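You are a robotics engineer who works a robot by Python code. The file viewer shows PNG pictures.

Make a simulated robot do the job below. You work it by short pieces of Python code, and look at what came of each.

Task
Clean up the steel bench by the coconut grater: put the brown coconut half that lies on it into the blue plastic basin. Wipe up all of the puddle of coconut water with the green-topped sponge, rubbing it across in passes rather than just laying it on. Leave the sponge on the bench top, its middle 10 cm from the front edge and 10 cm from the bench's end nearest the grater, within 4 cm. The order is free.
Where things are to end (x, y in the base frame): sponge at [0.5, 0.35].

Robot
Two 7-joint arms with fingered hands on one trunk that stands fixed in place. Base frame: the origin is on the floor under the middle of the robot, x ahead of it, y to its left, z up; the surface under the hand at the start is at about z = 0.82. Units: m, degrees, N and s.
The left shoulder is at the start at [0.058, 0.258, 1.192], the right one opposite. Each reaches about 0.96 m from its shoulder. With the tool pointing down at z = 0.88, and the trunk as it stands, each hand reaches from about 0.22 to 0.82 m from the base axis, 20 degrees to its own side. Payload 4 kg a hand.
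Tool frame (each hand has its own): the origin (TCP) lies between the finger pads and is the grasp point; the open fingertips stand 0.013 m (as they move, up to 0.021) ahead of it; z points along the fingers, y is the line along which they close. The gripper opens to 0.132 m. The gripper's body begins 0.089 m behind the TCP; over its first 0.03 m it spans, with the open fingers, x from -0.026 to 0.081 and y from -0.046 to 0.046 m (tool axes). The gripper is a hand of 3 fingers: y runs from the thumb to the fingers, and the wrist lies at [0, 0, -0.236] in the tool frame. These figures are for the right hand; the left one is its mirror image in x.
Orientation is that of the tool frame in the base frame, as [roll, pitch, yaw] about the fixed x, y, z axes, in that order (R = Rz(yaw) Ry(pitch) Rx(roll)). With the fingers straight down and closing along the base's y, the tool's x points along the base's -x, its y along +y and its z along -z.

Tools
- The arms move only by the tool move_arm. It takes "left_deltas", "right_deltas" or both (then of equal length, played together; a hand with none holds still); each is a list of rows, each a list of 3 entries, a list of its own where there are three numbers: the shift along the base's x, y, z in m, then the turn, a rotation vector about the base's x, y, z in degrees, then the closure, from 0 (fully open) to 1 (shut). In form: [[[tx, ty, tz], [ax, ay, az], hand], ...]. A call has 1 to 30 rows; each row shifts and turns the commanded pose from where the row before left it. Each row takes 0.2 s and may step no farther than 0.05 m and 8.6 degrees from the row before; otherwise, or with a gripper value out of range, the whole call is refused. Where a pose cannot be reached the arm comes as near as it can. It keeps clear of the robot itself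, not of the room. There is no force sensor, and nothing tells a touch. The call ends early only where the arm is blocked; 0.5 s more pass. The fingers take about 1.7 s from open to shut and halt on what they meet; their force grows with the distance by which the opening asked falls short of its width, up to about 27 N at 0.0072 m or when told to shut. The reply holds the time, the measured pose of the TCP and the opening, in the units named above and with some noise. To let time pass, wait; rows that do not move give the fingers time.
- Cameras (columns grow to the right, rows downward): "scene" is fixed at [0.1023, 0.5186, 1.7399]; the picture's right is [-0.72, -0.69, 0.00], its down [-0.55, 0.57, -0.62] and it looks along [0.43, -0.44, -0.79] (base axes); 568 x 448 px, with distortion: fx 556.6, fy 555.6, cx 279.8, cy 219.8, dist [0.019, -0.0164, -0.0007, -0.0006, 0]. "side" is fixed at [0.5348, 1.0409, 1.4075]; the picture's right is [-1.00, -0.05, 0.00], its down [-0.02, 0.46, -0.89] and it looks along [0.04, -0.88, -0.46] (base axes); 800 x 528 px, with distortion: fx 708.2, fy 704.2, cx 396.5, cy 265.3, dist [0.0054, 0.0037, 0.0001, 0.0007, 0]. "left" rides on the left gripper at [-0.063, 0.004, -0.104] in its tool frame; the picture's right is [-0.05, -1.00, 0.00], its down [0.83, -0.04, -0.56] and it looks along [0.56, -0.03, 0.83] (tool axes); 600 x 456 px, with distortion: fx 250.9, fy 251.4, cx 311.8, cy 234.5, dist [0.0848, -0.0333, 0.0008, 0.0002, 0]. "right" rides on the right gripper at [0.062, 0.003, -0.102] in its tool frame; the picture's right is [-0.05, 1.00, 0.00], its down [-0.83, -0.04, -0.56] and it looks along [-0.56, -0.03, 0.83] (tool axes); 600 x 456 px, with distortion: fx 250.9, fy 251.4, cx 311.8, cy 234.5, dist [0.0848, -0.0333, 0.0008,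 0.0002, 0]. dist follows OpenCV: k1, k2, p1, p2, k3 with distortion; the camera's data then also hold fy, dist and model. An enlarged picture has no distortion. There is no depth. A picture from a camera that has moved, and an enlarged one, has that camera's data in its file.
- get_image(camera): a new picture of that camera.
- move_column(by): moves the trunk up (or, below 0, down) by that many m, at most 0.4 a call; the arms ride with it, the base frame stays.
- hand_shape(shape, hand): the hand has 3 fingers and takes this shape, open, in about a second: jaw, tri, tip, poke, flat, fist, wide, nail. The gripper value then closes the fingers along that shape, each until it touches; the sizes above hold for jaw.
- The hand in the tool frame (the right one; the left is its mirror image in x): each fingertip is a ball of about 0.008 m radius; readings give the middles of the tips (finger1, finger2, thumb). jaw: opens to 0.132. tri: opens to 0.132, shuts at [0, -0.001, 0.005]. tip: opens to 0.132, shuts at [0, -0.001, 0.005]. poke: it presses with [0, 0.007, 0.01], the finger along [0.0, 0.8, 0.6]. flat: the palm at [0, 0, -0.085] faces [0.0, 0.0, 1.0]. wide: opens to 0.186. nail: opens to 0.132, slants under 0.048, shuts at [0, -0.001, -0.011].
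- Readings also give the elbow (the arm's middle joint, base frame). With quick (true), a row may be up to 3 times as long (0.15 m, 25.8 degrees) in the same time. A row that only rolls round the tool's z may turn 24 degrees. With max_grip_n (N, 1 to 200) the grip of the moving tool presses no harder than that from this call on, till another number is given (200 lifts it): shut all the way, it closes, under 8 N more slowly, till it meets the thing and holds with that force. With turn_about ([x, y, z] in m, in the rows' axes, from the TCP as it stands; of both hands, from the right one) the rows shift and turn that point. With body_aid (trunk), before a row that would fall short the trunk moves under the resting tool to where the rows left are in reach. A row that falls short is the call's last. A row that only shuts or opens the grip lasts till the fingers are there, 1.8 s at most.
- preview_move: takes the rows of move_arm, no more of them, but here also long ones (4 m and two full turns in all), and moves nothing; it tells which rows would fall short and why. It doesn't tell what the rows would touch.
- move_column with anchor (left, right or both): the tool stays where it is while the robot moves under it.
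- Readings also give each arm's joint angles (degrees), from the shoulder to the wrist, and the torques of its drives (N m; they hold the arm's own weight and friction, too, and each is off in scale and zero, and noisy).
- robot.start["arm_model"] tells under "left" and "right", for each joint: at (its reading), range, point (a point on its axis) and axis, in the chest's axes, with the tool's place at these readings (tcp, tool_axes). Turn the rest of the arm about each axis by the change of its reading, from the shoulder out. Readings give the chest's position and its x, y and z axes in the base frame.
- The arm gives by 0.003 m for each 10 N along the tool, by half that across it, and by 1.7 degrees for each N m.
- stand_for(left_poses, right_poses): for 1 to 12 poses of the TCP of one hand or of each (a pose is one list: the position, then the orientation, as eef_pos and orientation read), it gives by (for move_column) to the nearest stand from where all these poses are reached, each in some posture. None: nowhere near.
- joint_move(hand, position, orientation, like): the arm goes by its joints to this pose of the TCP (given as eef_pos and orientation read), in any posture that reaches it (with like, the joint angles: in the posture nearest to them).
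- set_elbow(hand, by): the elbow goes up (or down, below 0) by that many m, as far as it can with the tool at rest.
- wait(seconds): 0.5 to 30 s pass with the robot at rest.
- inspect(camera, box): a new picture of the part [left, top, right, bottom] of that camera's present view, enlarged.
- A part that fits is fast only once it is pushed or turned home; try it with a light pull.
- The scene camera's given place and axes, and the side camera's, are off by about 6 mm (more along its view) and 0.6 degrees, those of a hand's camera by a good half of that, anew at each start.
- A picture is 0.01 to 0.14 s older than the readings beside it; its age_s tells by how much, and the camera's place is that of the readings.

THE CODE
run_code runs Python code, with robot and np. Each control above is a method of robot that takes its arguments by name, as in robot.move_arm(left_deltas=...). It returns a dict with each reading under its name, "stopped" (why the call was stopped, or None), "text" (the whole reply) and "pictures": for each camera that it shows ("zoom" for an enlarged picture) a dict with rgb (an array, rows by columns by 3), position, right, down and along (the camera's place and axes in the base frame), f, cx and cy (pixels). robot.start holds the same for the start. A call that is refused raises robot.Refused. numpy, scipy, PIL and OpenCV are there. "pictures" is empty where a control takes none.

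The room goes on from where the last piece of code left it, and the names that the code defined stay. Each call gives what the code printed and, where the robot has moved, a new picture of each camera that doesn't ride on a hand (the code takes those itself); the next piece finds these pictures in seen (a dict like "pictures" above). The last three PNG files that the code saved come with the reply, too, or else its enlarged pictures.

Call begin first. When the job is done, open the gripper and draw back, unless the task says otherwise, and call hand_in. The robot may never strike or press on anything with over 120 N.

Request:
begin()

```text
The code runs in /workdir/runs/start0.
clock: 0.0
left_eef_pos: [0.4694, 0.4902, 1.1813]
left_orientation: [180.0, 0.0, -180.0]
left_finger_gap: 0.1321
left_shape: jaw
left_fingertips: [[-0.0126, 0.0744, 0.0043], [0.0119, 0.0736, 0.0055], [0.0001, -0.0754, 0.0044]]
left_joint angles: [3.8, 118.3, 12.9, 88.3, -61.9, 97.5, -85.4]
left_joint torques: [11.49, 14.29, 8.02, -3.36, 0.98, 0.0, -0.03]
left_elbow: [0.1007, 0.5538, 1.355]
right_eef_pos: [0.5651, -0.0199, 1.1156]
right_orientation: [-179.9, -0.1, -179.9]
right_finger_gap: 0.1321
right_shape: jaw
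right_fingertips: [[0.0121, 0.075, 0.0051], [-0.0119, 0.0738, 0.0055], [-0.0001, -0.0745, 0.0037]]
right_joint angles: [96.5, 16.7, -64.2, 94.3, 90.0, -115.3, -12.8]
right_joint torques: [24.72, -3.37, 10.83, -1.98, -0.56, -0.04, -0.06]
right_elbow: [0.3914, -0.3293, 1.1957]
trunk travel left (down, up): [-0.225, 0.237]
chest position: [0.0224, 0.0014, 1.1959]
chest axes: [[0.989, 0.0001, -0.1477], [-0.0004, 1.0, -0.0018], [0.1477, 0.0019, 0.989]]
at 0 s; pictures: scene, side
```

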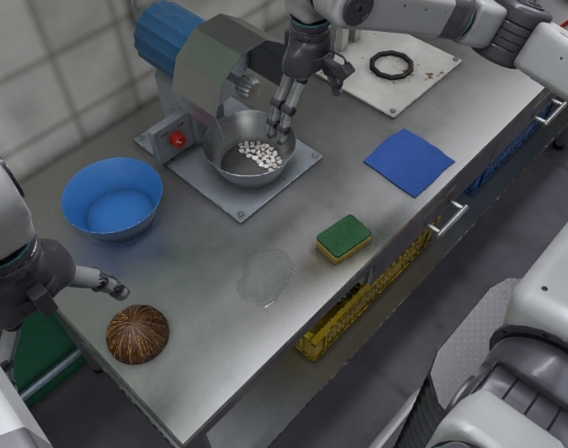

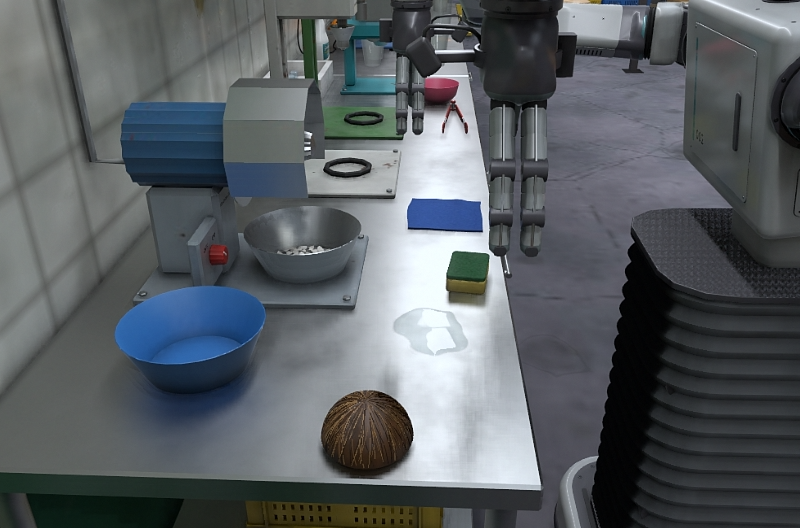

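```python
import numpy as np, cv2, json
from PIL import Image
print(robot.start.keys())
for k,v in robot.start['pictures'].items():
    print(k,{a:(b if a!='rgb' else b.shape) for a,b in v.items()})
print(robot.start['arm_model'])
r=robot.get_image(camera='left'); L0=r['pictures']['left']
Image.fromarray(L0['rgb']).save('l0.png')
r=robot.get_image(camera='right'); R0=r['pictures']['right']
Image.fromarray(R0['rgb']).save('r0.png')
print({a:b for a,b in L0.items() if a!='rgb'})
```

```text
dict_keys(['stopped', 'text', 'clock', 'left_eef_pos', 'left_orientation', 'left_finger_gap', 'left_shape', 'left_fingertips', 'left_joint angles', 'left_joint torques', 'left_elbow', 'right_eef_pos', 'right_orientation', 'right_finger_gap', 'right_shape', 'right_fingertips', 'right_joint angles', 'right_joint torques', 'right_elbow', 'trunk travel left (down, up)', 'chest position', 'chest axes', 'pictures', 'arm_model'])
scene {'position': array([0.1023, 0.5186, 1.7399]), 'right': array([-0.7218, -0.6921,  0.    ]), 'down': array([-0.5455,  0.5688, -0.6156]), 'along': array([ 0.4261, -0.4443, -0.7881]), 'f': 556.6, 'cx': 279.8, 'cy': 219.8, 'fy': 555.6, 'dist': array([ 0.019 , -0.0164, -0.0007, -0.0006,  0.    ]), 'model': 'radial', 'age_s': 0.132, 'rgb': (448, 568, 3)}
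right {'position': array([ 0.5028, -0.0178,  1.218 ]), 'right': array([ 0.0512,  0.9987, -0.0012]), 'down': array([ 0.8316, -0.042 ,  0.5538]), 'along': array([ 0.553 , -0.0292, -0.8327]), 'f': 250.9, 'cx': 311.8, 'cy': 234.5, 'fy': 251.4, 'dist': array([ 0.0848, -0.0333,  0.0008,  0.0002,  0.    ]), 'model': 'radial', 'age_s': 0.104, 'rgb': (456, 600, 3)}
left {'position': array([0.5317, 0.4937, 1.2849]), 'right': array([ 0.0534, -0.9986,  0.0022]), 'down': array([-0.8305, -0.0432,  0.5553]), 'along': array([-0.5544, -0.0315, -0.8316]), 'f': 250.9, 'cx': 311.8, 'cy': 234.5, 'fy': 251.4, 'dist': array([ 0.0848, -0.0333,  0.0008,  0.0002,  0.    ]), 'model': 'radial', 'age_s': 0.124, 'rgb': (456, 600, 3)}
side {'position': array([0.5348, 1.0409, 1.4075]), 'right': array([-0.9988, -0.0491,  0.    ]), 'down': array([-0.0228,  0.4632, -0.886 ]), 'along': array([ 0.0435, -0.8849, -0.4637]), 'f': 708.2, 'cx': 396.5, 'cy': 265.3, 'fy': 704.2, 'dist': array([0.0054, 0.0037, 0.0001, 0.0007, 0.    ]), 'model': 'radial', 'age_s': 0.129, 'rgb': (528, 800, 3)}
{'left': {'at': [3.76, 118.29, 12.95, 88.26, -61.85, 97.54, -85.4], 'range': [[-66.0, 170.0], [-23.0, 147.0], [-147.0, 147.0], [2.0, 144.0], [-164.0, 164.0], [-115.0, 115.0], [-172.0, 172.0]], 'point': [[0.0352, 0.1825, 0.0007], [0.0352, 0.256, 0.0009], [0.0318, 0.3456, 0.0492], [0.0541, 0.5514, 0.1703], [0.1662, 0.5698, 0.2182], [0.4035, 0.4847, 0.2878], [0.4118, 0.4848, 0.2334]], 'axis': [[0.0003, -1.0, -0.0018], [0.9976, 0.0001, 0.0694], [0.0331, -0.8797, -0.4744], [0.2829, 0.4635, -0.8397], [-0.9571, 0.0796, -0.2786], [0.0785, 0.9968, 0.0149], [-0.1508, -0.0029, 0.9886]], 'slides': [False, False, False, False, False, False, False], 'tcp': [0.4391, 0.4854, 0.0541], 'tool_axes': [[-0.9886, -0.0004, -0.1508], [-0.0008, 1.0, 0.0028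], [0.1508, 0.0029, -0.9886]]}, 'right': {'at': [96.53, 16.71, -64.19, 94.34, 90.04, -115.29, -12.8], 'range': [[-66.0, 170.0], [-23.0, 147.0], [-147.0, 147.0], [2.0, 144.0], [-164.0, 164.0], [-115.0, 115.0], [-172.0, 172.0]], 'point': [[0.0353, -0.1868, 0.0001], [0.0353, -0.2603, -0.0001], [0.1322, -0.2896, 0.0114], [0.3649, -0.3309, 0.0527], [0.4111, -0.2329, 0.1115], [0.5076, -0.0243, 0.2361], [0.5159, -0.0242, 0.1818]], 'axis': [[0.0003, -1.0, -0.0018], [0.1177, 0.0018, -0.9931], [0.9512, -0.2875, 0.1122], [-0.2302, -0.4187, 0.8785], [0.133, 0.8807, 0.4546], [0.9642, -0.2212, 0.1464], [0.1506, 0.0024, -0.9886]], 'slides': [False, False, False, False, False, False, False], 'tcp': [0.5432, -0.0237, 0.0025], 'tool_axes': [[-0.9886, -0.0003, -0.1506], [-0.0007, 1.0, 0.0023], [0.1506, 0.0024, -0.9886]]}}
{'position': array([0.5317, 0.4937, 1.2849]), 'right': array([ 0.0534, -0.9986,  0.0022]), 'down': array([-0.8305, -0.0432,  0.5553]), 'along': array([-0.5544, -0.0315, -0.8316]), 'f': 250.9, 'cx': 311.8, 'cy': 234.5, 'fy': 251.4, 'dist': array([ 0.0848, -0.0333,  0.0008,  0.0002,  0.    ]), 'model': 'radial', 'age_s': 0.124}
at 0 s; pictures: l0.png, r0.png
```

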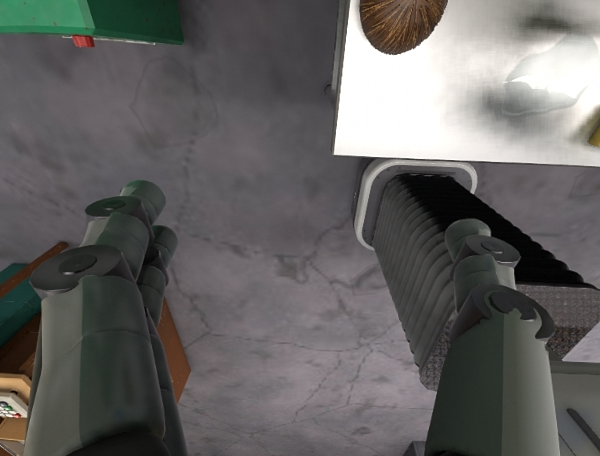

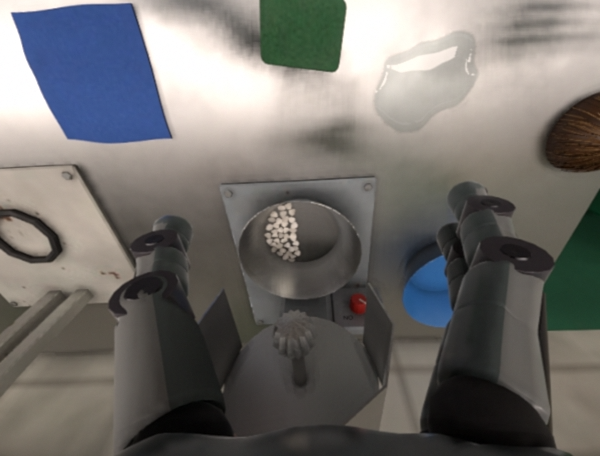

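```python
def ray(p,u,v):
    K=np.array([[p['f'],0,p['cx']],[0,p.get('fy',p['f']),p['cy']],[0,0,1.]])
    d=p.get('dist',None)
    if d is None: d=np.zeros(5)
    x,y=cv2.undistortPoints(np.array([[[u,v]]],float),K,np.array(d,float))[0,0]
    r=np.array(p['along'])+x*np.array(p['right'])+y*np.array(p['down'])
    return np.array(p['position']),r/np.linalg.norm(r)
def onz(p,u,v,z):
    o,r=ray(p,u,v); return o+r*(z-o[2])/r[2]
def proj(p,X):
    X=np.atleast_2d(X)-np.array(p['position'])
    c=np.stack([X@p['right'],X@p['down'],X@p['along']],1)
    K=np.array([[p['f'],0,p['cx']],[0,p.get('fy',p['f']),p['cy']],[0,0,1.]])
    d=p.get('dist',None)
    if d is None: d=np.zeros(5)
    return cv2.projectPoints(c,np.zeros(3),np.zeros(3),K,np.array(d,float))[0][:,0]
def tri(*obs):
    A=np.zeros((3,3));b=np.zeros(3);rs=[]
    for p,u,v in obs:
        o,r=ray(p,u,v);M=np.eye(3)-np.outer(r,r);A+=M;b+=M@o;rs.append((o,M))
    X=np.linalg.solve(A,b)
    return X,[round(float(np.linalg.norm(M@(X-o))),4) for o,M in rs]
def save(p,n): Image.fromarray(p['rgb']).save(n)
def zoom(cam,box,n=None):
    p=robot.inspect(camera=cam,box=box)['pictures']['zoom']
    if n: save(p,n)
    return p
np.set_printoptions(precision=4,suppress=True)
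S0=robot.start['pictures']['scene'];D0=robot.start['pictures']['side']
z1=zoom('scene',[220,190,390,325],'z1.png')
z2=zoom('side',[375,235,535,370],'z2.png')
z3=zoom('scene',[40,140,260,448],'z3.png')
print({a:(b if a!='rgb' else b.shape) for a,b in z1.items()})
```

```text
{'position': array([0.1023, 0.5186, 1.7399]), 'right': array([-0.7218, -0.6921,  0.    ]), 'down': array([-0.5455,  0.5688, -0.6156]), 'along': array([ 0.4261, -0.4443, -0.7881]), 'f': 1838.3, 'cx': 200.7, 'cy': 98.6, 'age_s': 0.132, 'rgb': (447, 568, 3)}
at 0 s; pictures: z1.png, z2.png, z3.png
```

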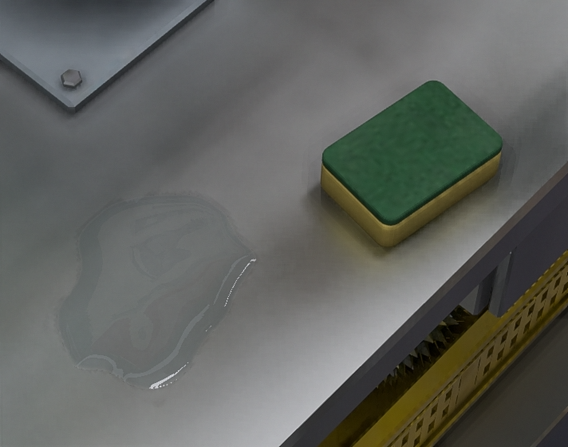

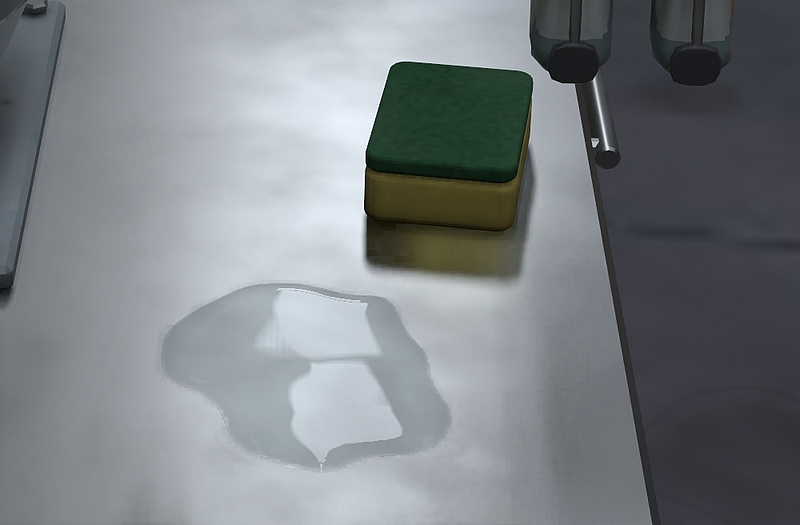

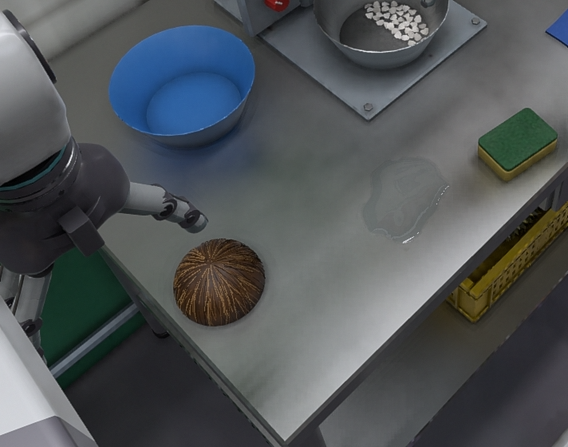

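```python
print('corner',tri((S0,183,445),(D0,542,486),(L0,333,154)))
print('corner',tri((z3,284,443),(D0,542,486)))
for a,b in [((319,156),(364,163)),((389,225),(517,175)),((506,146),(535,71)),((433,77),(394,60))]:
    print('sponge',tri((z1,*a),(z2,*b)))
print('bolt',tri((z1,71,77),(D0,346.5,297.5),(R0,368,186)))
print('coco top',tri((z3,211,262),(D0,366,398)))
for z in [0.82]:
    print('pud scene',[onz(z1,*q,z)[:2] for q in [(255,260),(152,390),(80,368),(62,315),(80,235),(120,200),(190,193),(225,215)]])
    print('pud side',[onz(z2,*q,z)[:2] for q in [(162,350),(200,305),(275,283),(385,297),(450,410),(430,450),(320,470),(240,445),(215,405)]])
    print('pud right',[onz(R0,*q,z)[:2] for q in [(472,33),(476,80),(440,112),(405,131),(375,100),(387,62),(425,42)]])
    print('edge',onz(D0,542,486,z),onz(D0,0,472,z),onz(D0,510,290,z),onz(S0,183,445,z),onz(S0,430,215,z),onz(S0,60,310,z), onz(L0,333,154,z),onz(L0,599,166,z),onz(L0,349,0,z))
z4=zoom('side',[290,370,450,490],'z4.png')
z5=zoom('side',[100,270,290,410],'z5.png')
z6=zoom('scene',[85,290,195,380],'z6.png')
```

```text
corner (array([0.3983, 0.44  , 0.8132]), [0.0058, 0.0014, 0.0062])
corner (array([0.3989, 0.4354, 0.8093]), [0.0001, 0.0001])
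sponge (array([ 0.5048, -0.0054,  0.8402]), [0.0015, 0.0015])
sponge (array([0.4401, 0.0056, 0.8426]), [0.0022, 0.0022])
sponge (array([ 0.4258, -0.0858,  0.8464]), [0.0013, 0.0013])
sponge (array([ 0.4906, -0.0962,  0.846 ]), [0.0023, 0.0023])
bolt (array([0.6635, 0.0596, 0.8367]), [0.0064, 0.0037, 0.0051])
coco top (array([0.6038, 0.3659, 0.8716]), [0.001, 0.001])
pud scene [array([0.4921, 0.0655]), array([0.4749, 0.1698]), array([0.5145, 0.1882]), array([0.5474, 0.1711]), array([0.58  , 0.1251]), array([0.5809, 0.0905]), array([0.5538, 0.0573]), array([0.5272, 0.0543])]
pud side [array([0.5848, 0.1192]), array([0.5711, 0.0843]), array([0.5407, 0.0654]), array([0.4953, 0.0743]), array([0.472 , 0.1565]), array([0.4806, 0.1839]), array([0.5218, 0.199 ]), array([0.5519, 0.1841]), array([0.5623, 0.1575])]
pud right [array([0.4865, 0.1755]), array([0.5354, 0.1955]), array([0.5702, 0.1585]), array([0.5918, 0.1144]), array([0.5492, 0.0667]), array([0.5081, 0.0777]), array([0.4913, 0.1213])]
edge [0.4012 0.4463 0.82  ] [1.0183 0.4546 0.82  ] [0.3955 0.0001 0.82  ] [0.3956 0.4349 0.82  ] [ 0.3798 -0.2285  0.82  ] [0.7466 0.4359 0.82  ] [0.3997 0.4469 0.82  ] [ 0.3975 -0.0339  0.82  ] [0.5998 0.4466 0.82  ]
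at 0 s; pictures: z4.png, z5.png, z6.png
```

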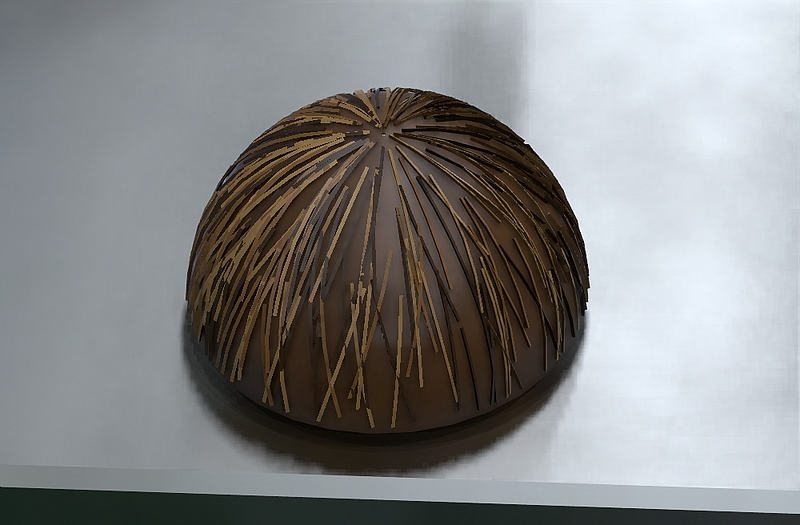

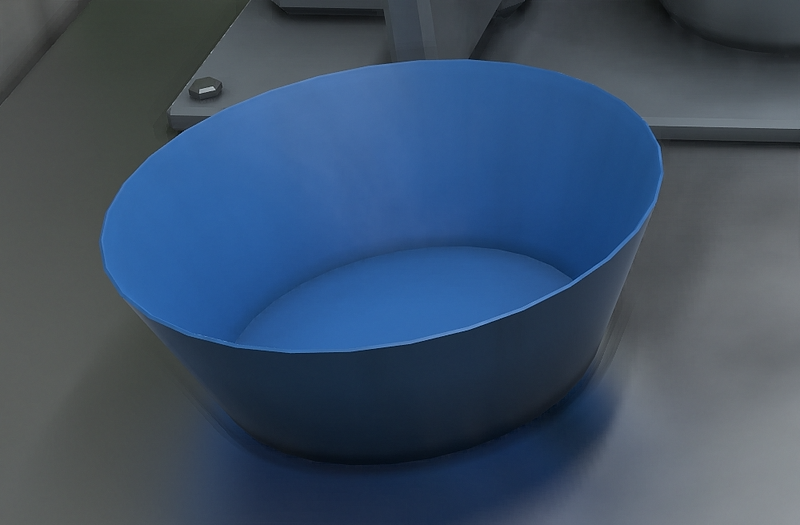

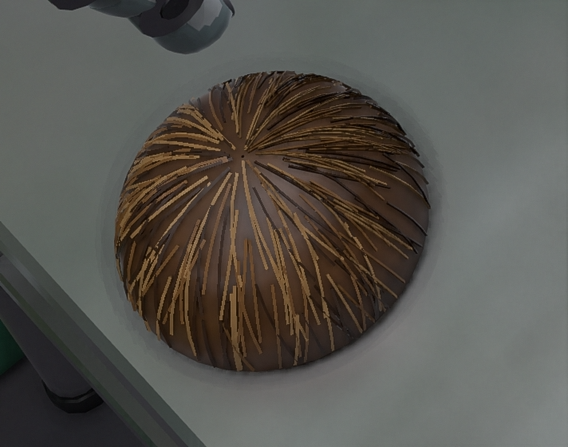

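```python
from scipy.optimize import least_squares
print('apex',tri((z4,383,130),(z6,243,152)))
z7=zoom('scene',[50,145,180,255],'z7.png')
def circfit(P):
    P=np.array(P)[:,:2];A=np.c_[2*P,np.ones(len(P))];s=np.linalg.lstsq(A,(P**2).sum(1),rcond=None)[0]
    r=np.sqrt(s[2]+s[0]**2+s[1]**2);return s[:2],round(r,4),round(np.std(np.linalg.norm(P-s[:2],axis=1)),4)
rim5=[(101,240),(125,180),(200,122),(320,75),(450,60),(560,75),(640,115),(662,170),(640,225),(570,287),(450,333),(320,352),(200,337),(130,303)]
for z in [0.88,0.89,0.90,0.91,0.92]:
    print(z,circfit([onz(z5,*q,z) for q in rim5]), circfit([onz(S0,*q,z) for q in [(62,203),(75,175),(100,161),(125,157),(150,166),(163,188),(155,212),(130,229),(100,234),(75,225)]]))
for z in [0.81,0.82]:
    print('coco',z,circfit([onz(z4,*q,z) for q in [(190,330),(215,372),(270,410),(380,433),(480,417),(550,372),(585,320)]]),circfit([onz(z6,*q,z) for q in [(135,315),(180,355),(250,371),(320,358),(390,305),(425,240),(430,200)]]))
```

```text
apex (array([0.6043, 0.3661, 0.8698]), [0.0003, 0.0003])
0.88 (array([0.8612, 0.2177]), np.float64(0.1013), np.float64(0.0005)) (array([0.8581, 0.219 ]), np.float64(0.1017), np.float64(0.0014))
0.89 (array([0.855 , 0.2333]), np.float64(0.0994), np.float64(0.0005)) (array([0.8494, 0.2225]), np.float64(0.1005), np.float64(0.0013))
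0.9 (array([0.8488, 0.2489]), np.float64(0.0974), np.float64(0.0005)) (array([0.8406, 0.226 ]), np.float64(0.0993), np.float64(0.0013))
0.91 (array([0.8426, 0.2645]), np.float64(0.0955), np.float64(0.0004)) (array([0.8318, 0.2295]), np.float64(0.0982), np.float64(0.0013))
0.92 (array([0.8364, 0.2801]), np.float64(0.0936), np.float64(0.0004)) (array([0.823, 0.233]), np.float64(0.097), np.float64(0.0013))
coco 0.81 (array([0.6046, 0.362 ]), np.float64(0.0575), np.float64(0.0002)) (array([0.6062, 0.366 ]), np.float64(0.0568), np.float64(0.0003))
coco 0.82 (array([0.6034, 0.3734]), np.float64(0.0565), np.float64(0.0002)) (array([0.6008, 0.3676]), np.float64(0.0562), np.float64(0.0003))
at 0 s; pictures: z7.png
```

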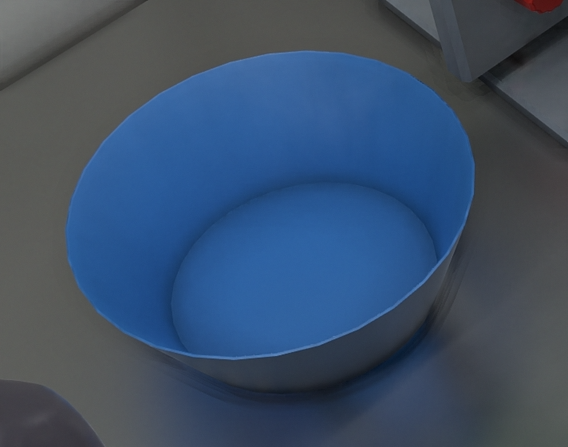

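```python
from scipy.spatial.transform import Rotation as Ro
def Rm(rpy): return Ro.from_euler('xyz',rpy,degrees=True)
RD=Rm([180,0,180])
def ori(yaw=0,tilt=0,tiltdir=0):
    # yaw about z from the default; tilt: fingers lean toward azimuth tiltdir
    a=np.radians(tiltdir); ax=np.array([np.sin(a),-np.cos(a),0])
    return Ro.from_rotvec(ax*np.radians(tilt))*Ro.from_euler('z',yaw,degrees=True)*RD
def rpy(R): return [float(x) for x in R.as_euler('xyz',degrees=True)]
print(ori(0,20,0).apply([0,0,1]))
last=robot.start
for t in [0,10,20,30]:
  for yaw in [0,-45,45,90,-90]:
    r=robot.stand_for(left_poses=[[0.604,0.367,0.83]+rpy(ori(yaw,t,0)),[0.86,0.22,0.84]+rpy(ori(yaw,t,0)),[0.86,0.22,0.95]+rpy(ori(yaw,t,0))])
    print(t,yaw,r['text'])
```

```text
[ 0.342   0.     -0.9397]
0 0 by: None
0 -45 by: None
0 45 by: None
0 90 by: None
0 -90 by: None
10 0 by: None
10 -45 by: None
10 45 by: None
10 90 by: None
10 -90 by: None
20 0 by: -0.2
20 -45 by: -0.2
20 45 by: -0.2
20 90 by: -0.2
20 -90 by: -0.2
30 0 by: -0.2
30 -45 by: -0.2
30 45 by: -0.2
30 90 by: -0.2
30 -90 by: -0.2
at 0 s; pictures: scene, side
```

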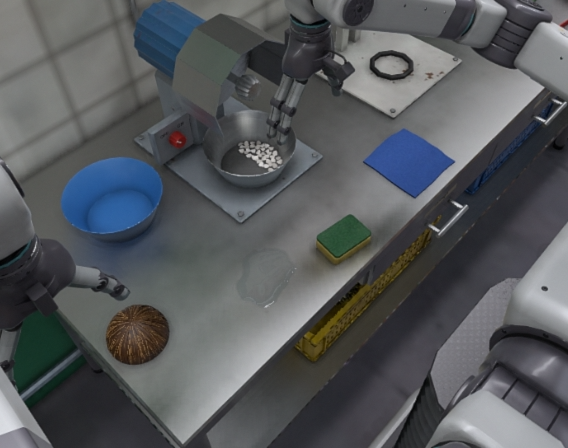

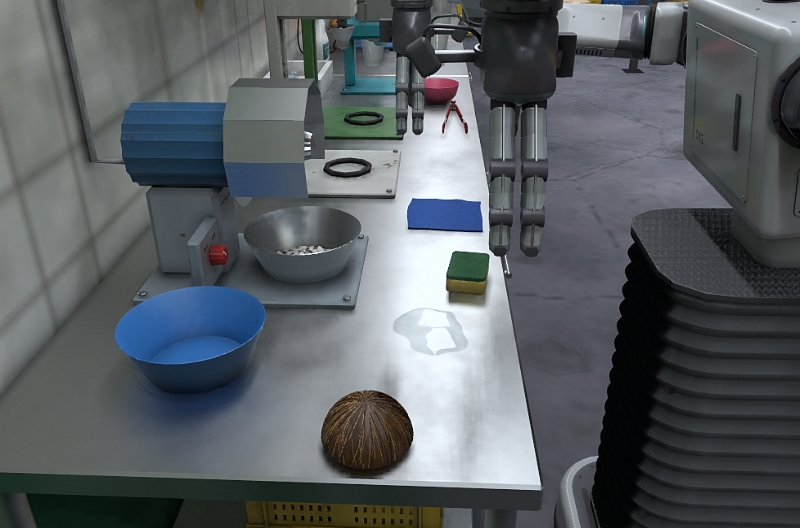

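```python
for t in [0,10,15,20,25,30,35,40,45]:
    out=[]
    for P in [[0.604,0.367,0.83],[0.85,0.225,0.84],[0.85,0.225,0.93]]:
        r=robot.stand_for(left_poses=[P+rpy(ori(0,t,0))]); out.append(r['text'])
    print(t,out)
def cur(h,st=None):
    st=st or last
    return np.array(st[h+'_eef_pos']),Rm(st[h+'_orientation'])
def prev(h,poses):
    p,R=cur(h);rows=[]
    for P,Q in poses:
        rows.append([list(map(float,np.array(P)-p)),list(map(float,np.degrees((Q*R.inv()).as_rotvec()))),0]);p=np.array(P);R=Q
    return robot.preview_move(**{h+'_deltas':rows})['text']
for t in [20,30]:
    print(prev('left',[([0.604,0.367,0.95],ori(0,t)),([0.604,0.367,0.83],ori(0,t)),([0.604,0.367,0.93],ori(0,t)),([0.85,0.225,0.93],ori(0,t)),([0.85,0.225,0.84],ori(0,t))]))
```

```text
0 ['by: 0.0', 'by: None', 'by: None']
10 ['by: 0.0', 'by: -0.2', 'by: -0.2']
15 ['by: 0.0', 'by: -0.2', 'by: -0.2']
20 ['by: 0.0', 'by: -0.2', 'by: -0.2']
25 ['by: 0.0', 'by: -0.2', 'by: -0.2']
30 ['by: 0.0', 'by: -0.2', 'by: -0.2']
35 ['by: 0.0', 'by: -0.2', 'by: -0.2']
40 ['by: 0.0', 'by: -0.2', 'by: -0.2']
45 ['by: 0.0', 'by: -0.1', 'by: -0.1']
left hand would fall short: row 4, 5 (row 4: joint 1, 2 at its end (1 is at the shoulder); short by 0.101 m and 0.0 degrees; another posture of the arm reaches the last pose; with body_aid the robot looks for a place from which the rows are in reach)
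left fingertips at the last pose, as now bent (base frame): [[0.862, 0.297, 0.841], [0.839, 0.297, 0.832], [0.85, 0.148, 0.838]]
left hand would fall short: row 4, 5 (row 4: joint 1, 2 at its end (1 is at the shoulder); short by 0.071 m and 0.0 degrees; another posture of the arm reaches the last pose; with body_aid the robot looks for a place from which the rows are in reach)
left fingertips at the last pose, as now bent (base frame): [[0.862, 0.297, 0.843], [0.841, 0.297, 0.831], [0.851, 0.148, 0.838]]
at 0 s; pictures: scene, side
```

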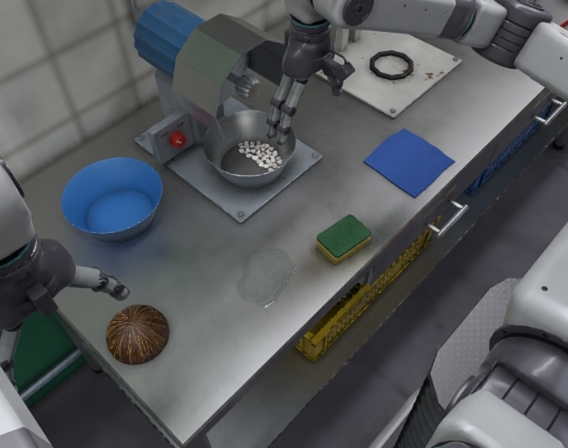

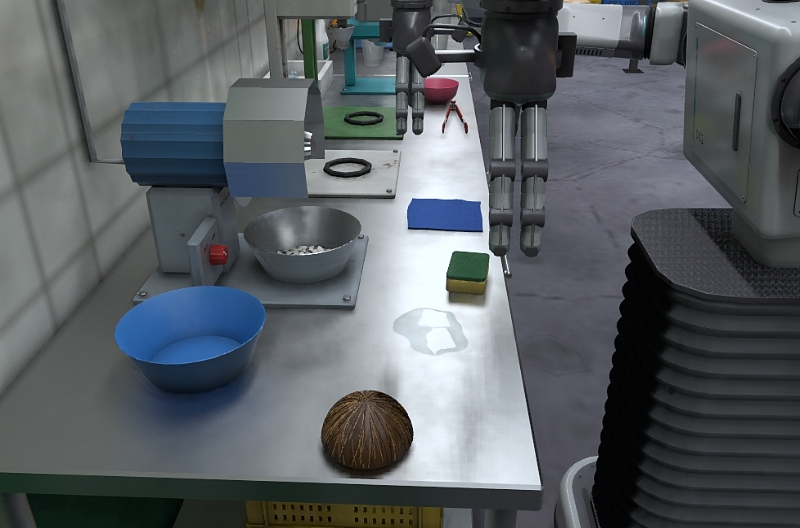

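```python
grip={'left':0.0,'right':0.0}
cmd={h:cur(h) for h in ['left','right']}
def status(r,h=None):
    for hh in ([h] if h else ['left','right']):
        print(hh,np.array(r[hh+'_eef_pos']),r[hh+'_orientation'],'gap',r[hh+'_finger_gap'],'q',r[hh+'_joint angles'],'el',r[hh+'_elbow'])
    if r['stopped']: print('STOPPED',r['stopped'])
def sync(r):
    global last
    last=r
    for h in cmd: cmd[h]=cur(h,r)
def mkrows(h,poses,step=0.04,astep=7,g=None):
    p,R=cmd[h];rows=[]
    g=grip[h] if g is None else g
    for P,Q in poses:
        P=np.array(P,float);Q=R if Q is None else Q
        d=P-p;a=np.degrees((Q*R.inv()).as_rotvec())
        n=max(1,int(np.ceil(np.linalg.norm(d)/step-1e-9)),int(np.ceil(np.linalg.norm(a)/astep-1e-9)))
        rows+=[[list(map(float,d/n)),list(map(float,a/n)),float(g)] for _ in range(n)]
        p,R=P,Q
    return rows,(p,R)
def go(h,poses,step=0.04,astep=7,g=None,quiet=False,**kw):
    global last
    rows,end=mkrows(h,poses,step,astep,g)
    if g is not None: grip[h]=g
    for i in range(0,len(rows),30):
        r=robot.move_arm(**{h+'_deltas':rows[i:i+30]},**kw);last=r
        if r['stopped']:
            print(r['text']);cmd[h]=cur(h,r);return r
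    cmd[h]=end
    if not quiet: status(r,h)
    err=np.linalg.norm(cur(h,r)[0]-end[0])
    if err>0.006: print('ERR',err,r['text'])
    return r
def pic(c,n=None):
    p=robot.get_image(camera=c)['pictures'][c]
    if n: save(p,n)
    return p
r=go('right',[([0.44,-0.02,1.116],RD)])
R1=pic('right','r1.png')
r=go('right',[([0.42,-0.20,1.116],RD)])
R2=pic('right','r2.png')
print(r['text'])
```

```text
right [ 0.4405 -0.0193  1.1176] [-179.9, -0.1, -179.9] gap 0.1321 q [111.4, 27.6, -76.3, 117.5, 109.8, -101.7, 3.3] el [0.3616, -0.3894, 1.2703]
right [ 0.4207 -0.2017  1.119 ] [179.8, 0.1, 180.0] gap 0.1321 q [107.8, 58.4, -70.6, 133.0, 113.2, -106.0, -11.3] el [0.2564, -0.5314, 1.2421]
clock: 3.6
left_eef_pos: [0.4702, 0.4898, 1.1811]
left_orientation: [-179.9, -0.1, -180.0]
left_finger_gap: 0.1321
left_shape: jaw
left_fingertips: [[-0.0126, 0.0744, 0.0043], [0.0119, 0.0736, 0.0055], [0.0001, -0.0754, 0.0044]]
left_joint angles: [2.9, 118.3, 12.9, 88.1, -61.8, 97.0, -85.6]
left_joint torques: [12.78, 14.3, 8.44, -3.22, 0.94, 0.21, -0.04]
left_elbow: [0.1012, 0.5536, 1.3584]
right_eef_pos: [0.4207, -0.2017, 1.119]
right_orientation: [179.8, 0.1, 180.0]
right_finger_gap: 0.1321
right_shape: jaw
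right_fingertips: [[0.0121, 0.075, 0.0051], [-0.0119, 0.0738, 0.0055], [-0.0001, -0.0745, 0.0037]]
right_joint angles: [107.8, 58.4, -70.6, 133.0, 113.2, -106.0, -11.3]
right_joint torques: [17.58, -4.58, 9.26, -5.87, -0.51, -0.12, -0.02]
right_elbow: [0.2564, -0.5314, 1.2421]
right joints allow a turn about the tool's z of: [190.0, -160.0]
trunk travel left (down, up): [-0.225, 0.237]
chest position: [0.0213, 0.001, 1.2002]
chest axes: [[0.9897, -0.0002, -0.1434], [0.0, 1.0, -0.0012], [0.1434, 0.0012, 0.9897]]
at 4 s; pictures: scene, side, r1.png, r2.png
```

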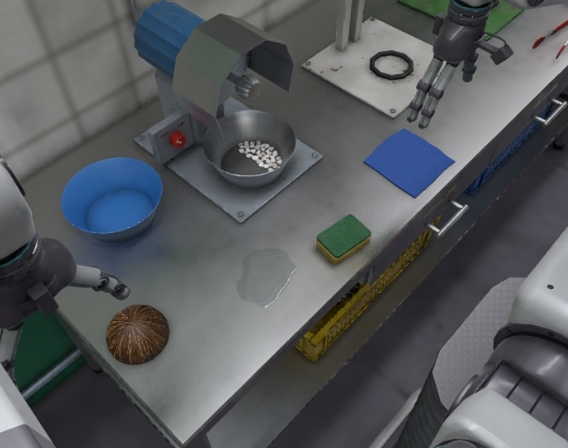

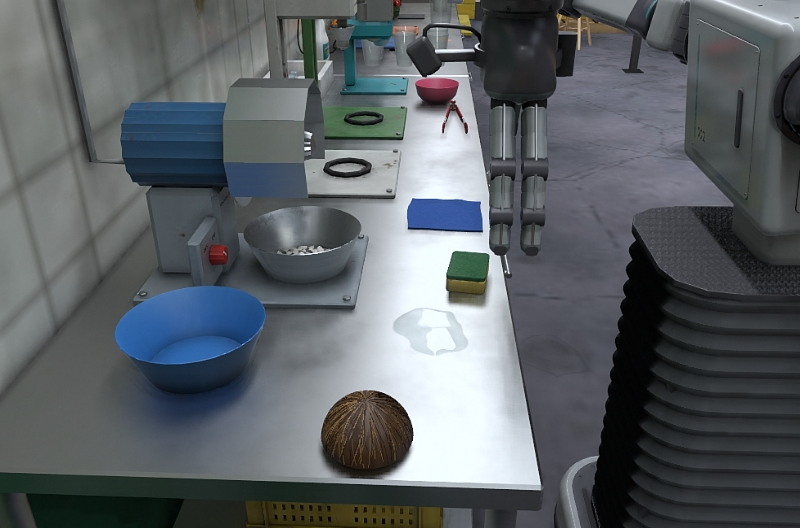

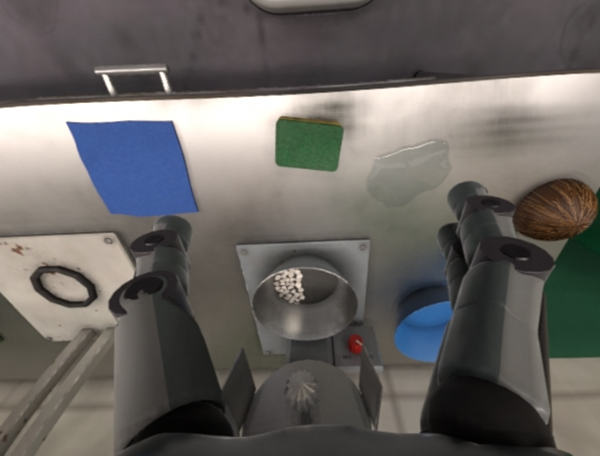

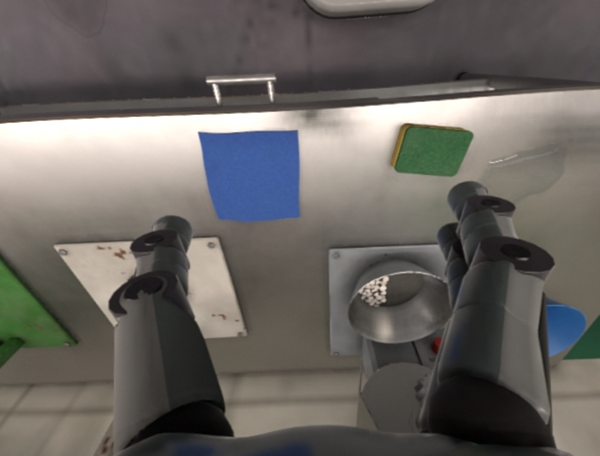

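```python
print('cloth',tri((R0,172,138),(R1,199,211),(R2,300,217)))
print('cloth',tri((R0,132,3),(R1,173,121),(R2,298,130)))
print('cloth',tri((R0,13,12),(R1,66,122),(R2,198,132)))
print('bolt',tri((R0,229,194),(R1,244,252),(R2,335,255)))
print('sponge',tri((R0,338,72),(R1,336,171),(R2,455,177)),tri((R0,261,63),(R1,275,165),(R2,396,172)))
r=go('right',[([0.45,-0.36,1.22],RD)])
r=go('left',[([0.62,0.37,1.08],RD)])
L1=pic('left','l1.png')
```

```text
cloth (array([ 0.586 , -0.2306,  0.8183]), [0.0006, 0.0008, 0.0004])
cloth (array([ 0.4391, -0.2223,  0.817 ]), [0.0005, 0.0013, 0.0009])
cloth (array([ 0.4353, -0.3704,  0.818 ]), [0.0013, 0.0013, 0.0005])
bolt (array([ 0.6759, -0.167 ,  0.8237]), [0.0003, 0.0016, 0.0014])
sponge (array([0.514 , 0.013 , 0.8461]), [0.0003, 0.0002, 0.0001]) (array([ 0.4997, -0.0782,  0.8489]), [0.001, 0.0004, 0.0009])
right [ 0.4488 -0.3634  1.2235] [179.8, 0.1, 180.0] gap 0.1321 q [137.7, 70.0, -90.8, 115.2, 119.7, -115.8, -37.9] el [0.1683, -0.5675, 1.2844]
left [0.6212 0.3654 1.0787] [180.0, -0.2, -180.0] gap 0.1321 q [-35.0, 138.4, 30.4, 73.4, -50.9, 79.8, -79.9] el [0.2596, 0.4728, 1.3614]
at 8 s; pictures: scene, side, l1.png
```

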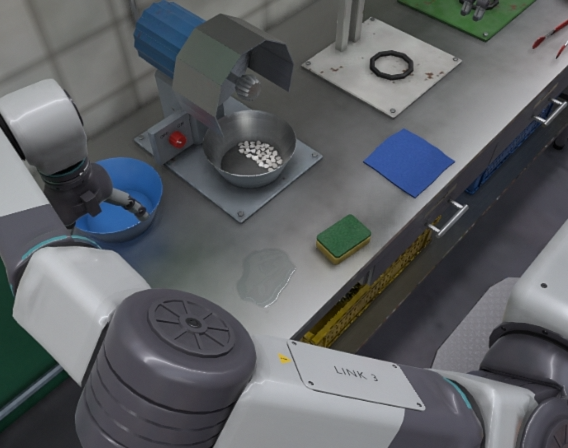

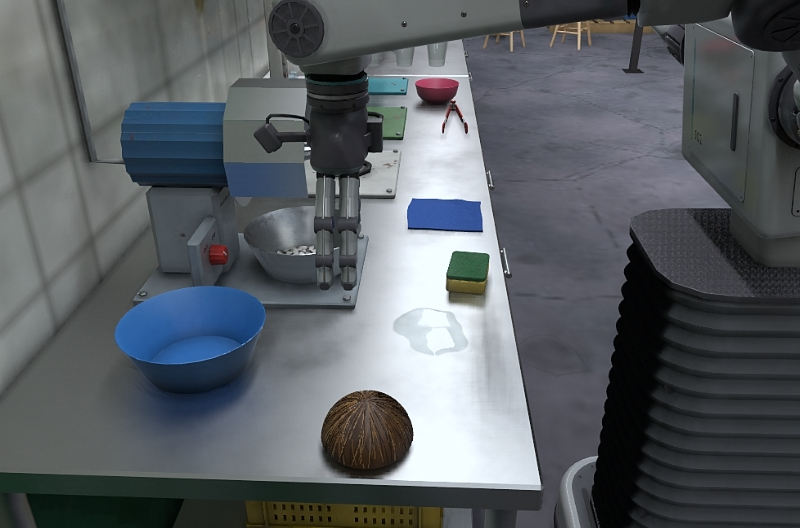

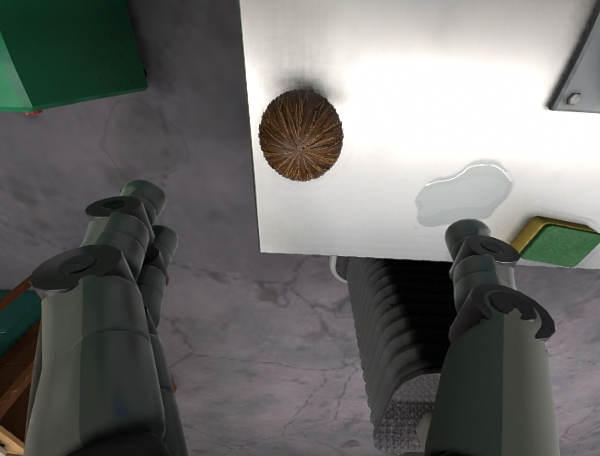

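```python
AM=robot.start['arm_model']
def fk(h,q,st=None,full=False):
    st=st or last;m=AM[h]
    T=np.eye(4);pts=[]
    for i in range(7):
        a=np.array(m['axis'][i]);a=a/np.linalg.norm(a);p=np.array(m['point'][i])
        pts.append(T[:3,:3]@p+T[:3,3])
        Rr=Ro.from_rotvec(a*np.radians(q[i]-m['at'][i])).as_matrix()
        A=np.eye(4);A[:3,:3]=Rr;A[:3,3]=p-Rr@p;T=T@A
    P=T[:3,:3]@np.array(m['tcp'])+T[:3,3];Q=T[:3,:3]@np.array(m['tool_axes']).T
    C=np.array(st['chest axes']).T;c=np.array(st['chest position'])
    if full: return c+C@P,Ro.from_matrix(C@Q),[c+C@x for x in pts]
    return c+C@P,Ro.from_matrix(C@Q)
P,Q,pts=fk('left',last['left_joint angles'],full=True);print(P,rpy(Q),np.array(pts))
def ik(h,P,Q,q0,st=None,w=0.002):
    rg=np.array(AM[h]['range']);q0=np.clip(q0,rg[:,0]+1,rg[:,1]-1)
    def f(q):
        p,R=fk(h,q,st);return np.r_[(p-P)*100,np.degrees((R*Q.inv()).as_rotvec())*0.5,(q-q0)*w]
    s=least_squares(f,q0,bounds=(rg[:,0],rg[:,1]))
    return s.x,np.linalg.norm(s.fun[:3])/100,np.linalg.norm(s.fun[3:6])*2
zl=zoom('left',[240,70,370,200],'zl.png')
```

```text
[0.6162 0.3644 1.0831] [179.86976046242228, -0.05692755708846029, -179.99789318809806] [[0.0581 0.1819 1.192 ]
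 [0.0581 0.2554 1.1922]
 [0.1103 0.3229 1.2477]
 [0.2593 0.4687 1.3664]
 [0.3826 0.4716 1.3648]
 [0.6165 0.3638 1.3195]
 [0.6165 0.3639 1.2644]]
at 8 s; pictures: zl.png
```

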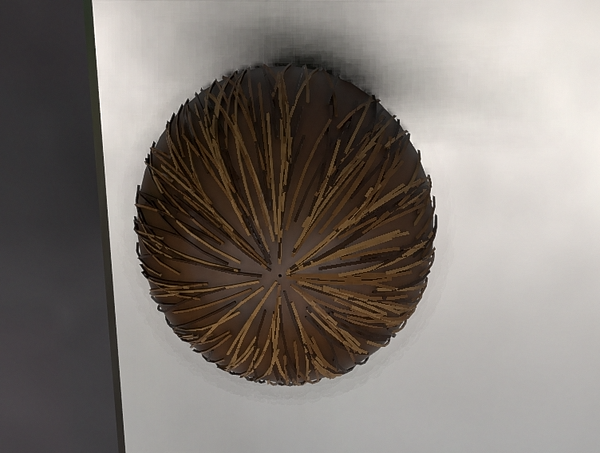

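```python
print(onz(zl,281,274,0.873),tri((zl,281,274),(z4,383,130),(z6,243,152)))
print('corner',tri((L0,333,154),(L1,260,251)))
r=go('left',[([0.58,0.40,1.20],RD)])
r=robot.move_column(by=-0.2);sync(r);print(r['text'])
```

```text
[0.5976 0.3809 0.873 ] (array([0.6006, 0.3747, 0.8784]), [0.0061, 0.0032, 0.0071])
corner (array([0.4018, 0.4485, 0.8248]), [0.0013, 0.0013])
left [0.5806 0.4007 1.2035] [180.0, -0.1, 180.0] gap 0.1321 q [-22.6, 135.8, 30.7, 70.7, -51.2, 94.2, -83.3] el [0.209, 0.4862, 1.3975]
clock: 12.5
left_eef_pos: [0.5758, 0.398, 1.0039]
left_orientation: [179.9, 0.1, -179.9]
left_finger_gap: 0.1321
left_shape: jaw
left_fingertips: [[-0.0126, 0.0744, 0.0043], [0.0119, 0.0736, 0.0055], [0.0001, -0.0754, 0.0044]]
left_joint angles: [17.7, 128.1, 23.9, 87.8, -52.5, 100.3, -77.1]
left_joint torques: [12.49, 10.89, 6.85, -5.04, 0.84, 0.03, -0.06]
left_elbow: [0.2277, 0.5149, 1.1591]
right_eef_pos: [0.5058, -0.3614, 0.9253]
right_orientation: [179.8, -11.0, 180.0]
right_finger_gap: 0.1321
right_shape: jaw
right_fingertips: [[0.0121, 0.075, 0.0051], [-0.0119, 0.0738, 0.0055], [-0.0001, -0.0745, 0.0037]]
right_joint angles: [165.7, 73.1, -105.5, 120.7, 127.5, -115.5, -35.9]
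right_joint torques: [13.86, -12.02, 9.32, -6.23, -0.55, -0.07, -0.09]
right_elbow: [0.2514, -0.5749, 1.037]
trunk travel left (down, up): [-0.025, 0.437]
chest position: [0.1295, 0.0008, 0.9615]
chest axes: [[0.885, 0.0, -0.4656], [0.0, 1.0, 0.0], [0.4656, 0.0, 0.885]]
the right hand was carried 0.057 m aside
at 12 s; pictures: scene, side
```

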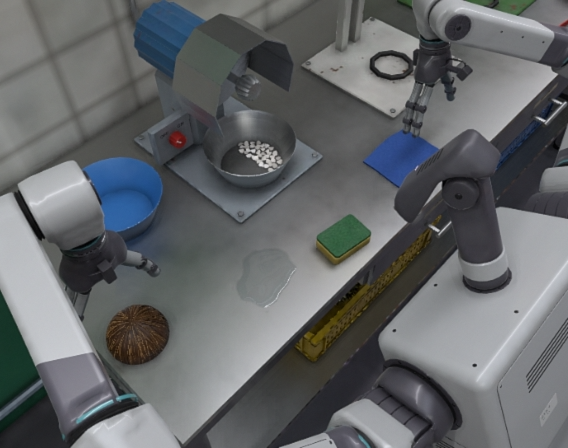

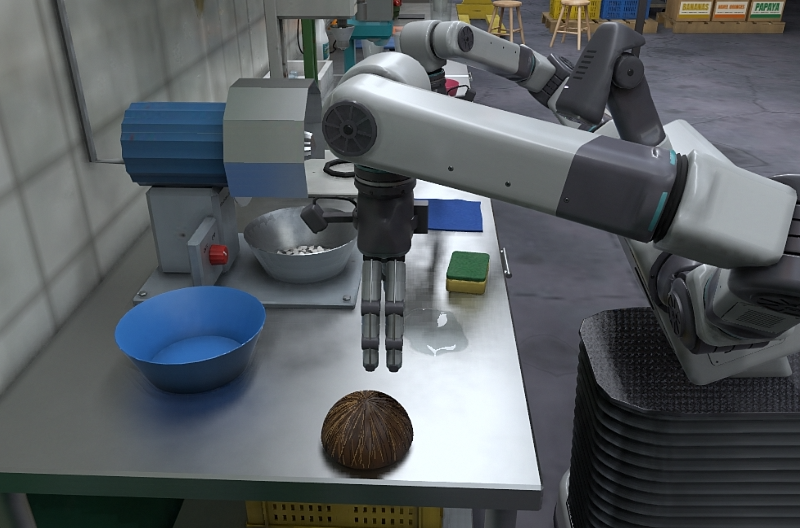

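```python
for t in [0,10,15,20]:
    print(t,prev('left',[([0.60,0.375,0.95],ori(0,t)),([0.60,0.375,0.83],ori(0,t)),([0.60,0.375,0.93],ori(0,t)),([0.855,0.225,0.93],ori(0,t)),([0.855,0.225,0.84],ori(0,t))]))
L2=pic('left','l2.png')
zl2=zoom('left',[230,70,430,270],'zl2.png')
```

```text
0 left hand would fall short: row 4, 5 (row 4: joint 2 at its end (1 is at the shoulder); short by 0.103 m and 0.0 degrees; another posture of the arm reaches the last pose; with body_aid the robot looks for a place from which the rows are in reach)
left fingertips at the last pose, as now bent (base frame): [[0.87, 0.299, 0.832], [0.846, 0.299, 0.832], [0.858, 0.15, 0.833]]
10 left hand would fall short: row 4, 5 (row 4: joint 2 at its end (1 is at the shoulder); short by 0.064 m and 0.0 degrees; another posture of the arm reaches the last pose; with body_aid the robot looks for a place from which the rows are in reach)
left fingertips at the last pose, as now bent (base frame): [[0.871, 0.299, 0.834], [0.847, 0.299, 0.83], [0.859, 0.15, 0.833]]
15 left hand would fall short: row 4, 5 (row 4: joint 2 at its end (1 is at the shoulder); short by 0.045 m and 0.0 degrees; another posture of the arm reaches the last pose; with body_aid the robot looks for a place from which the rows are in reach)
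left fingertips at the last pose, as now bent (base frame): [[0.871, 0.299, 0.835], [0.848, 0.299, 0.829], [0.859, 0.15, 0.833]]
20 left hand would fall short: row 4, 5 (row 4: joint 2 at its end (1 is at the shoulder); short by 0.028 m and 0.0 degrees; another posture of the arm reaches the last pose; with body_aid the robot looks for a place from which the rows are in reach)
left fingertips at the last pose, as now bent (base frame): [[0.871, 0.299, 0.837], [0.849, 0.299, 0.828], [0.859, 0.15, 0.834]]
at 12 s; pictures: scene, side, l2.png, zl2.png
```

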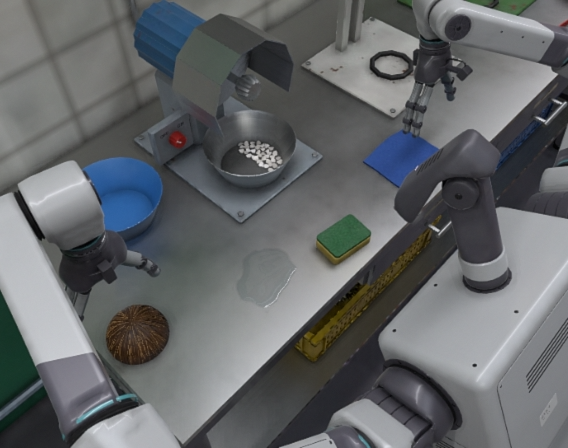

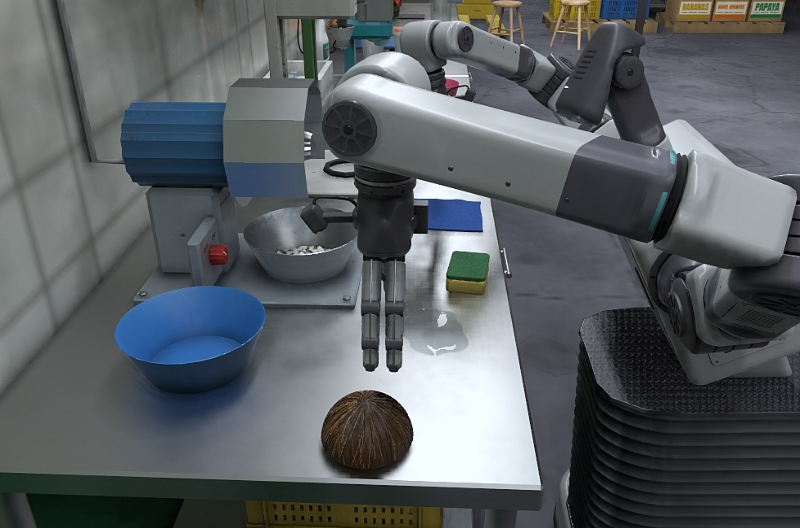

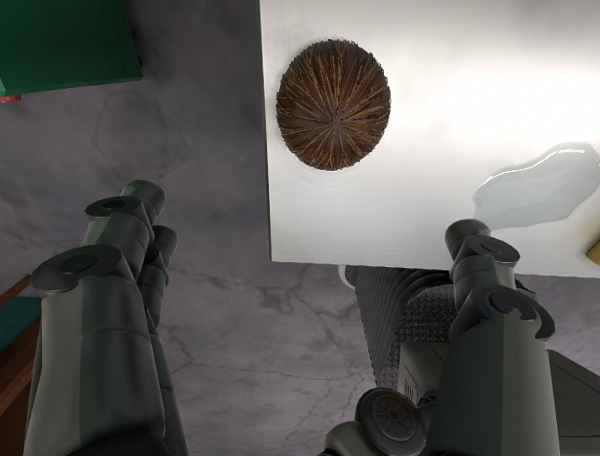

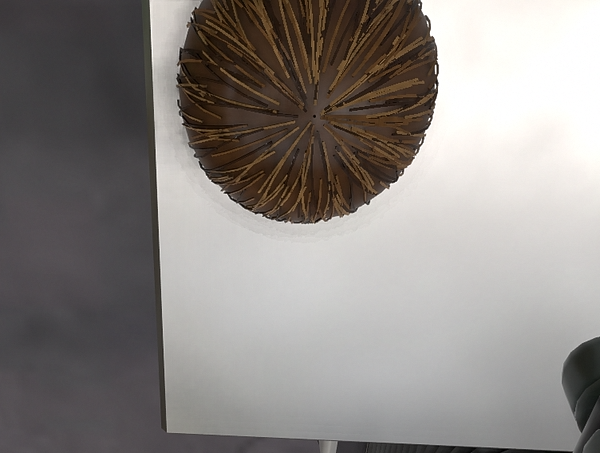

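```python
print(onz(zl2,315,116,0.873),tri((zl,281,274),(zl2,315,116)))
rng=np.random.default_rng(0)
rg=np.array(AM['left']['range'])
for t in [0,15]:
    sols=[]
    for i in range(25):
        q,e,a=ik('left',np.array([0.855,0.225,0.90]),ori(0,t),rng.uniform(rg[:,0],rg[:,1]))
        if e<0.01 and a<1:
            P,Q,pts=fk('left',q,full=True);print(t,np.round(q),round(e,4),pts[3])
```

```text
[0.5989 0.3775 0.873 ] (array([0.6029, 0.3799, 0.8935]), [0.0005, 0.0005])
0 [ 142.    3. -131.   27.  135.  -97.  107.] 0.0 [0.4783 0.2502 1.0705]
0 [ 129.    4.  -16.    8. -164.  109.  -92.] 0.0024 [0.4875 0.2707 1.0433]
0 [ 135.   -9.  147.    5. -145. -103.   97.] 0.003 [0.4911 0.2199 1.0232]
0 [ 129.    4.  -16.    8. -164.  109.  -92.] 0.0024 [0.4875 0.2706 1.0434]
0 [ 129.    4.  -16.    8. -164.  108.  -92.] 0.0024 [0.4873 0.2705 1.0439]
0 [130.   0.  44.   7. 135. 108. -95.] 0.0 [0.4873 0.2784 1.0426]
0 [ 135.    4. -147.    5.  -33.  103.  -91.] 0.003 [0.4928 0.2645 1.0241]
0 [ 135.    4. -147.    5.  -33.  103.  -91.] 0.003 [0.4928 0.2646 1.0242]
0 [129.   0.  35.   8. 143. 109. -95.] 0.0 [0.4879 0.2757 1.041 ]
0 [134.  -0. 115.   6.  64. 104. -96.] 0.0 [0.4899 0.2835 1.0318]
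0 [ 132.   10.  -86.   34.   93. -106.  115.] 0.0 [0.4891 0.2859 1.034 ]
0 [ 135.    4. -147.    5.  -33.  103.  -91.] 0.003 [0.493  0.2639 1.0233]
0 [137.   0. 147.   9.  32. 102. -95.] 0.0 [0.4898 0.274  1.0346]
0 [ 127.   -6.  -14.   13.   16. -111.  100.] 0.0006 [0.4887 0.2128 1.0293]
15 [ 110.   15.  -25.   51. -148.  112.  -80.] 0.0 [0.493  0.3327 0.929 ]
15 [ 106.  -16.   12.   53.  -20. -115.   90.] 0.0 [0.4893 0.1712 0.9117]
15 [ 111.   20.  -49.   67.   57. -110.  124.] 0.0 [0.4889 0.3491 0.9309]
15 [ 107.   13.  -37.   65.   43. -115.  119.] 0.0 [0.4946 0.3155 0.9069]
15 [134.  29. -90.  69.  91. -91. 131.] 0.0 [0.4611 0.3932 1.033 ]
15 [ 107.  -17.   14.   52.  -22. -114.   89.] 0.0 [0.4884 0.1669 0.9144]
15 [124.  28. -74.  69.  79. -98. 130.] 0.0 [0.4728 0.3871 0.9918]
15 [133.  26. -89.  46. -91.  91. -71.] 0.0 [0.4672 0.3796 1.0321]
15 [ 106.  -18.   34.   65.  137.  115. -113.] 0.0 [0.4878 0.1683 0.905 ]
15 [ 125.   25.  -69.   46. -107.   98.  -72.] 0.0 [0.4763 0.3751 0.9992]
15 [136.  26. -95.  46. -85.  89. -71.] 0.0 [0.4643 0.3794 1.0423]
15 [137.  29. -96.  69.  96. -88. 130.] 0.0 [0.4563 0.3921 1.0495]
15 [ 153.   23. -123.   68.  118.  -75.  126.] 0.0 [0.4356 0.3634 1.1176]
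15 [ 109.   15.  -24.   51. -150.  112.  -81.] 0.0 [0.4934 0.3304 0.9271]
15 [ 125.   25.  -68.   46. -108.   98.  -72.] 0.0 [0.4767 0.3748 0.998 ]
15 [132.  29. -86.  69.  88. -93. 130.] 0.0 [0.4639 0.3929 1.0236]
at 12 s; pictures: none, as the robot has not moved
```

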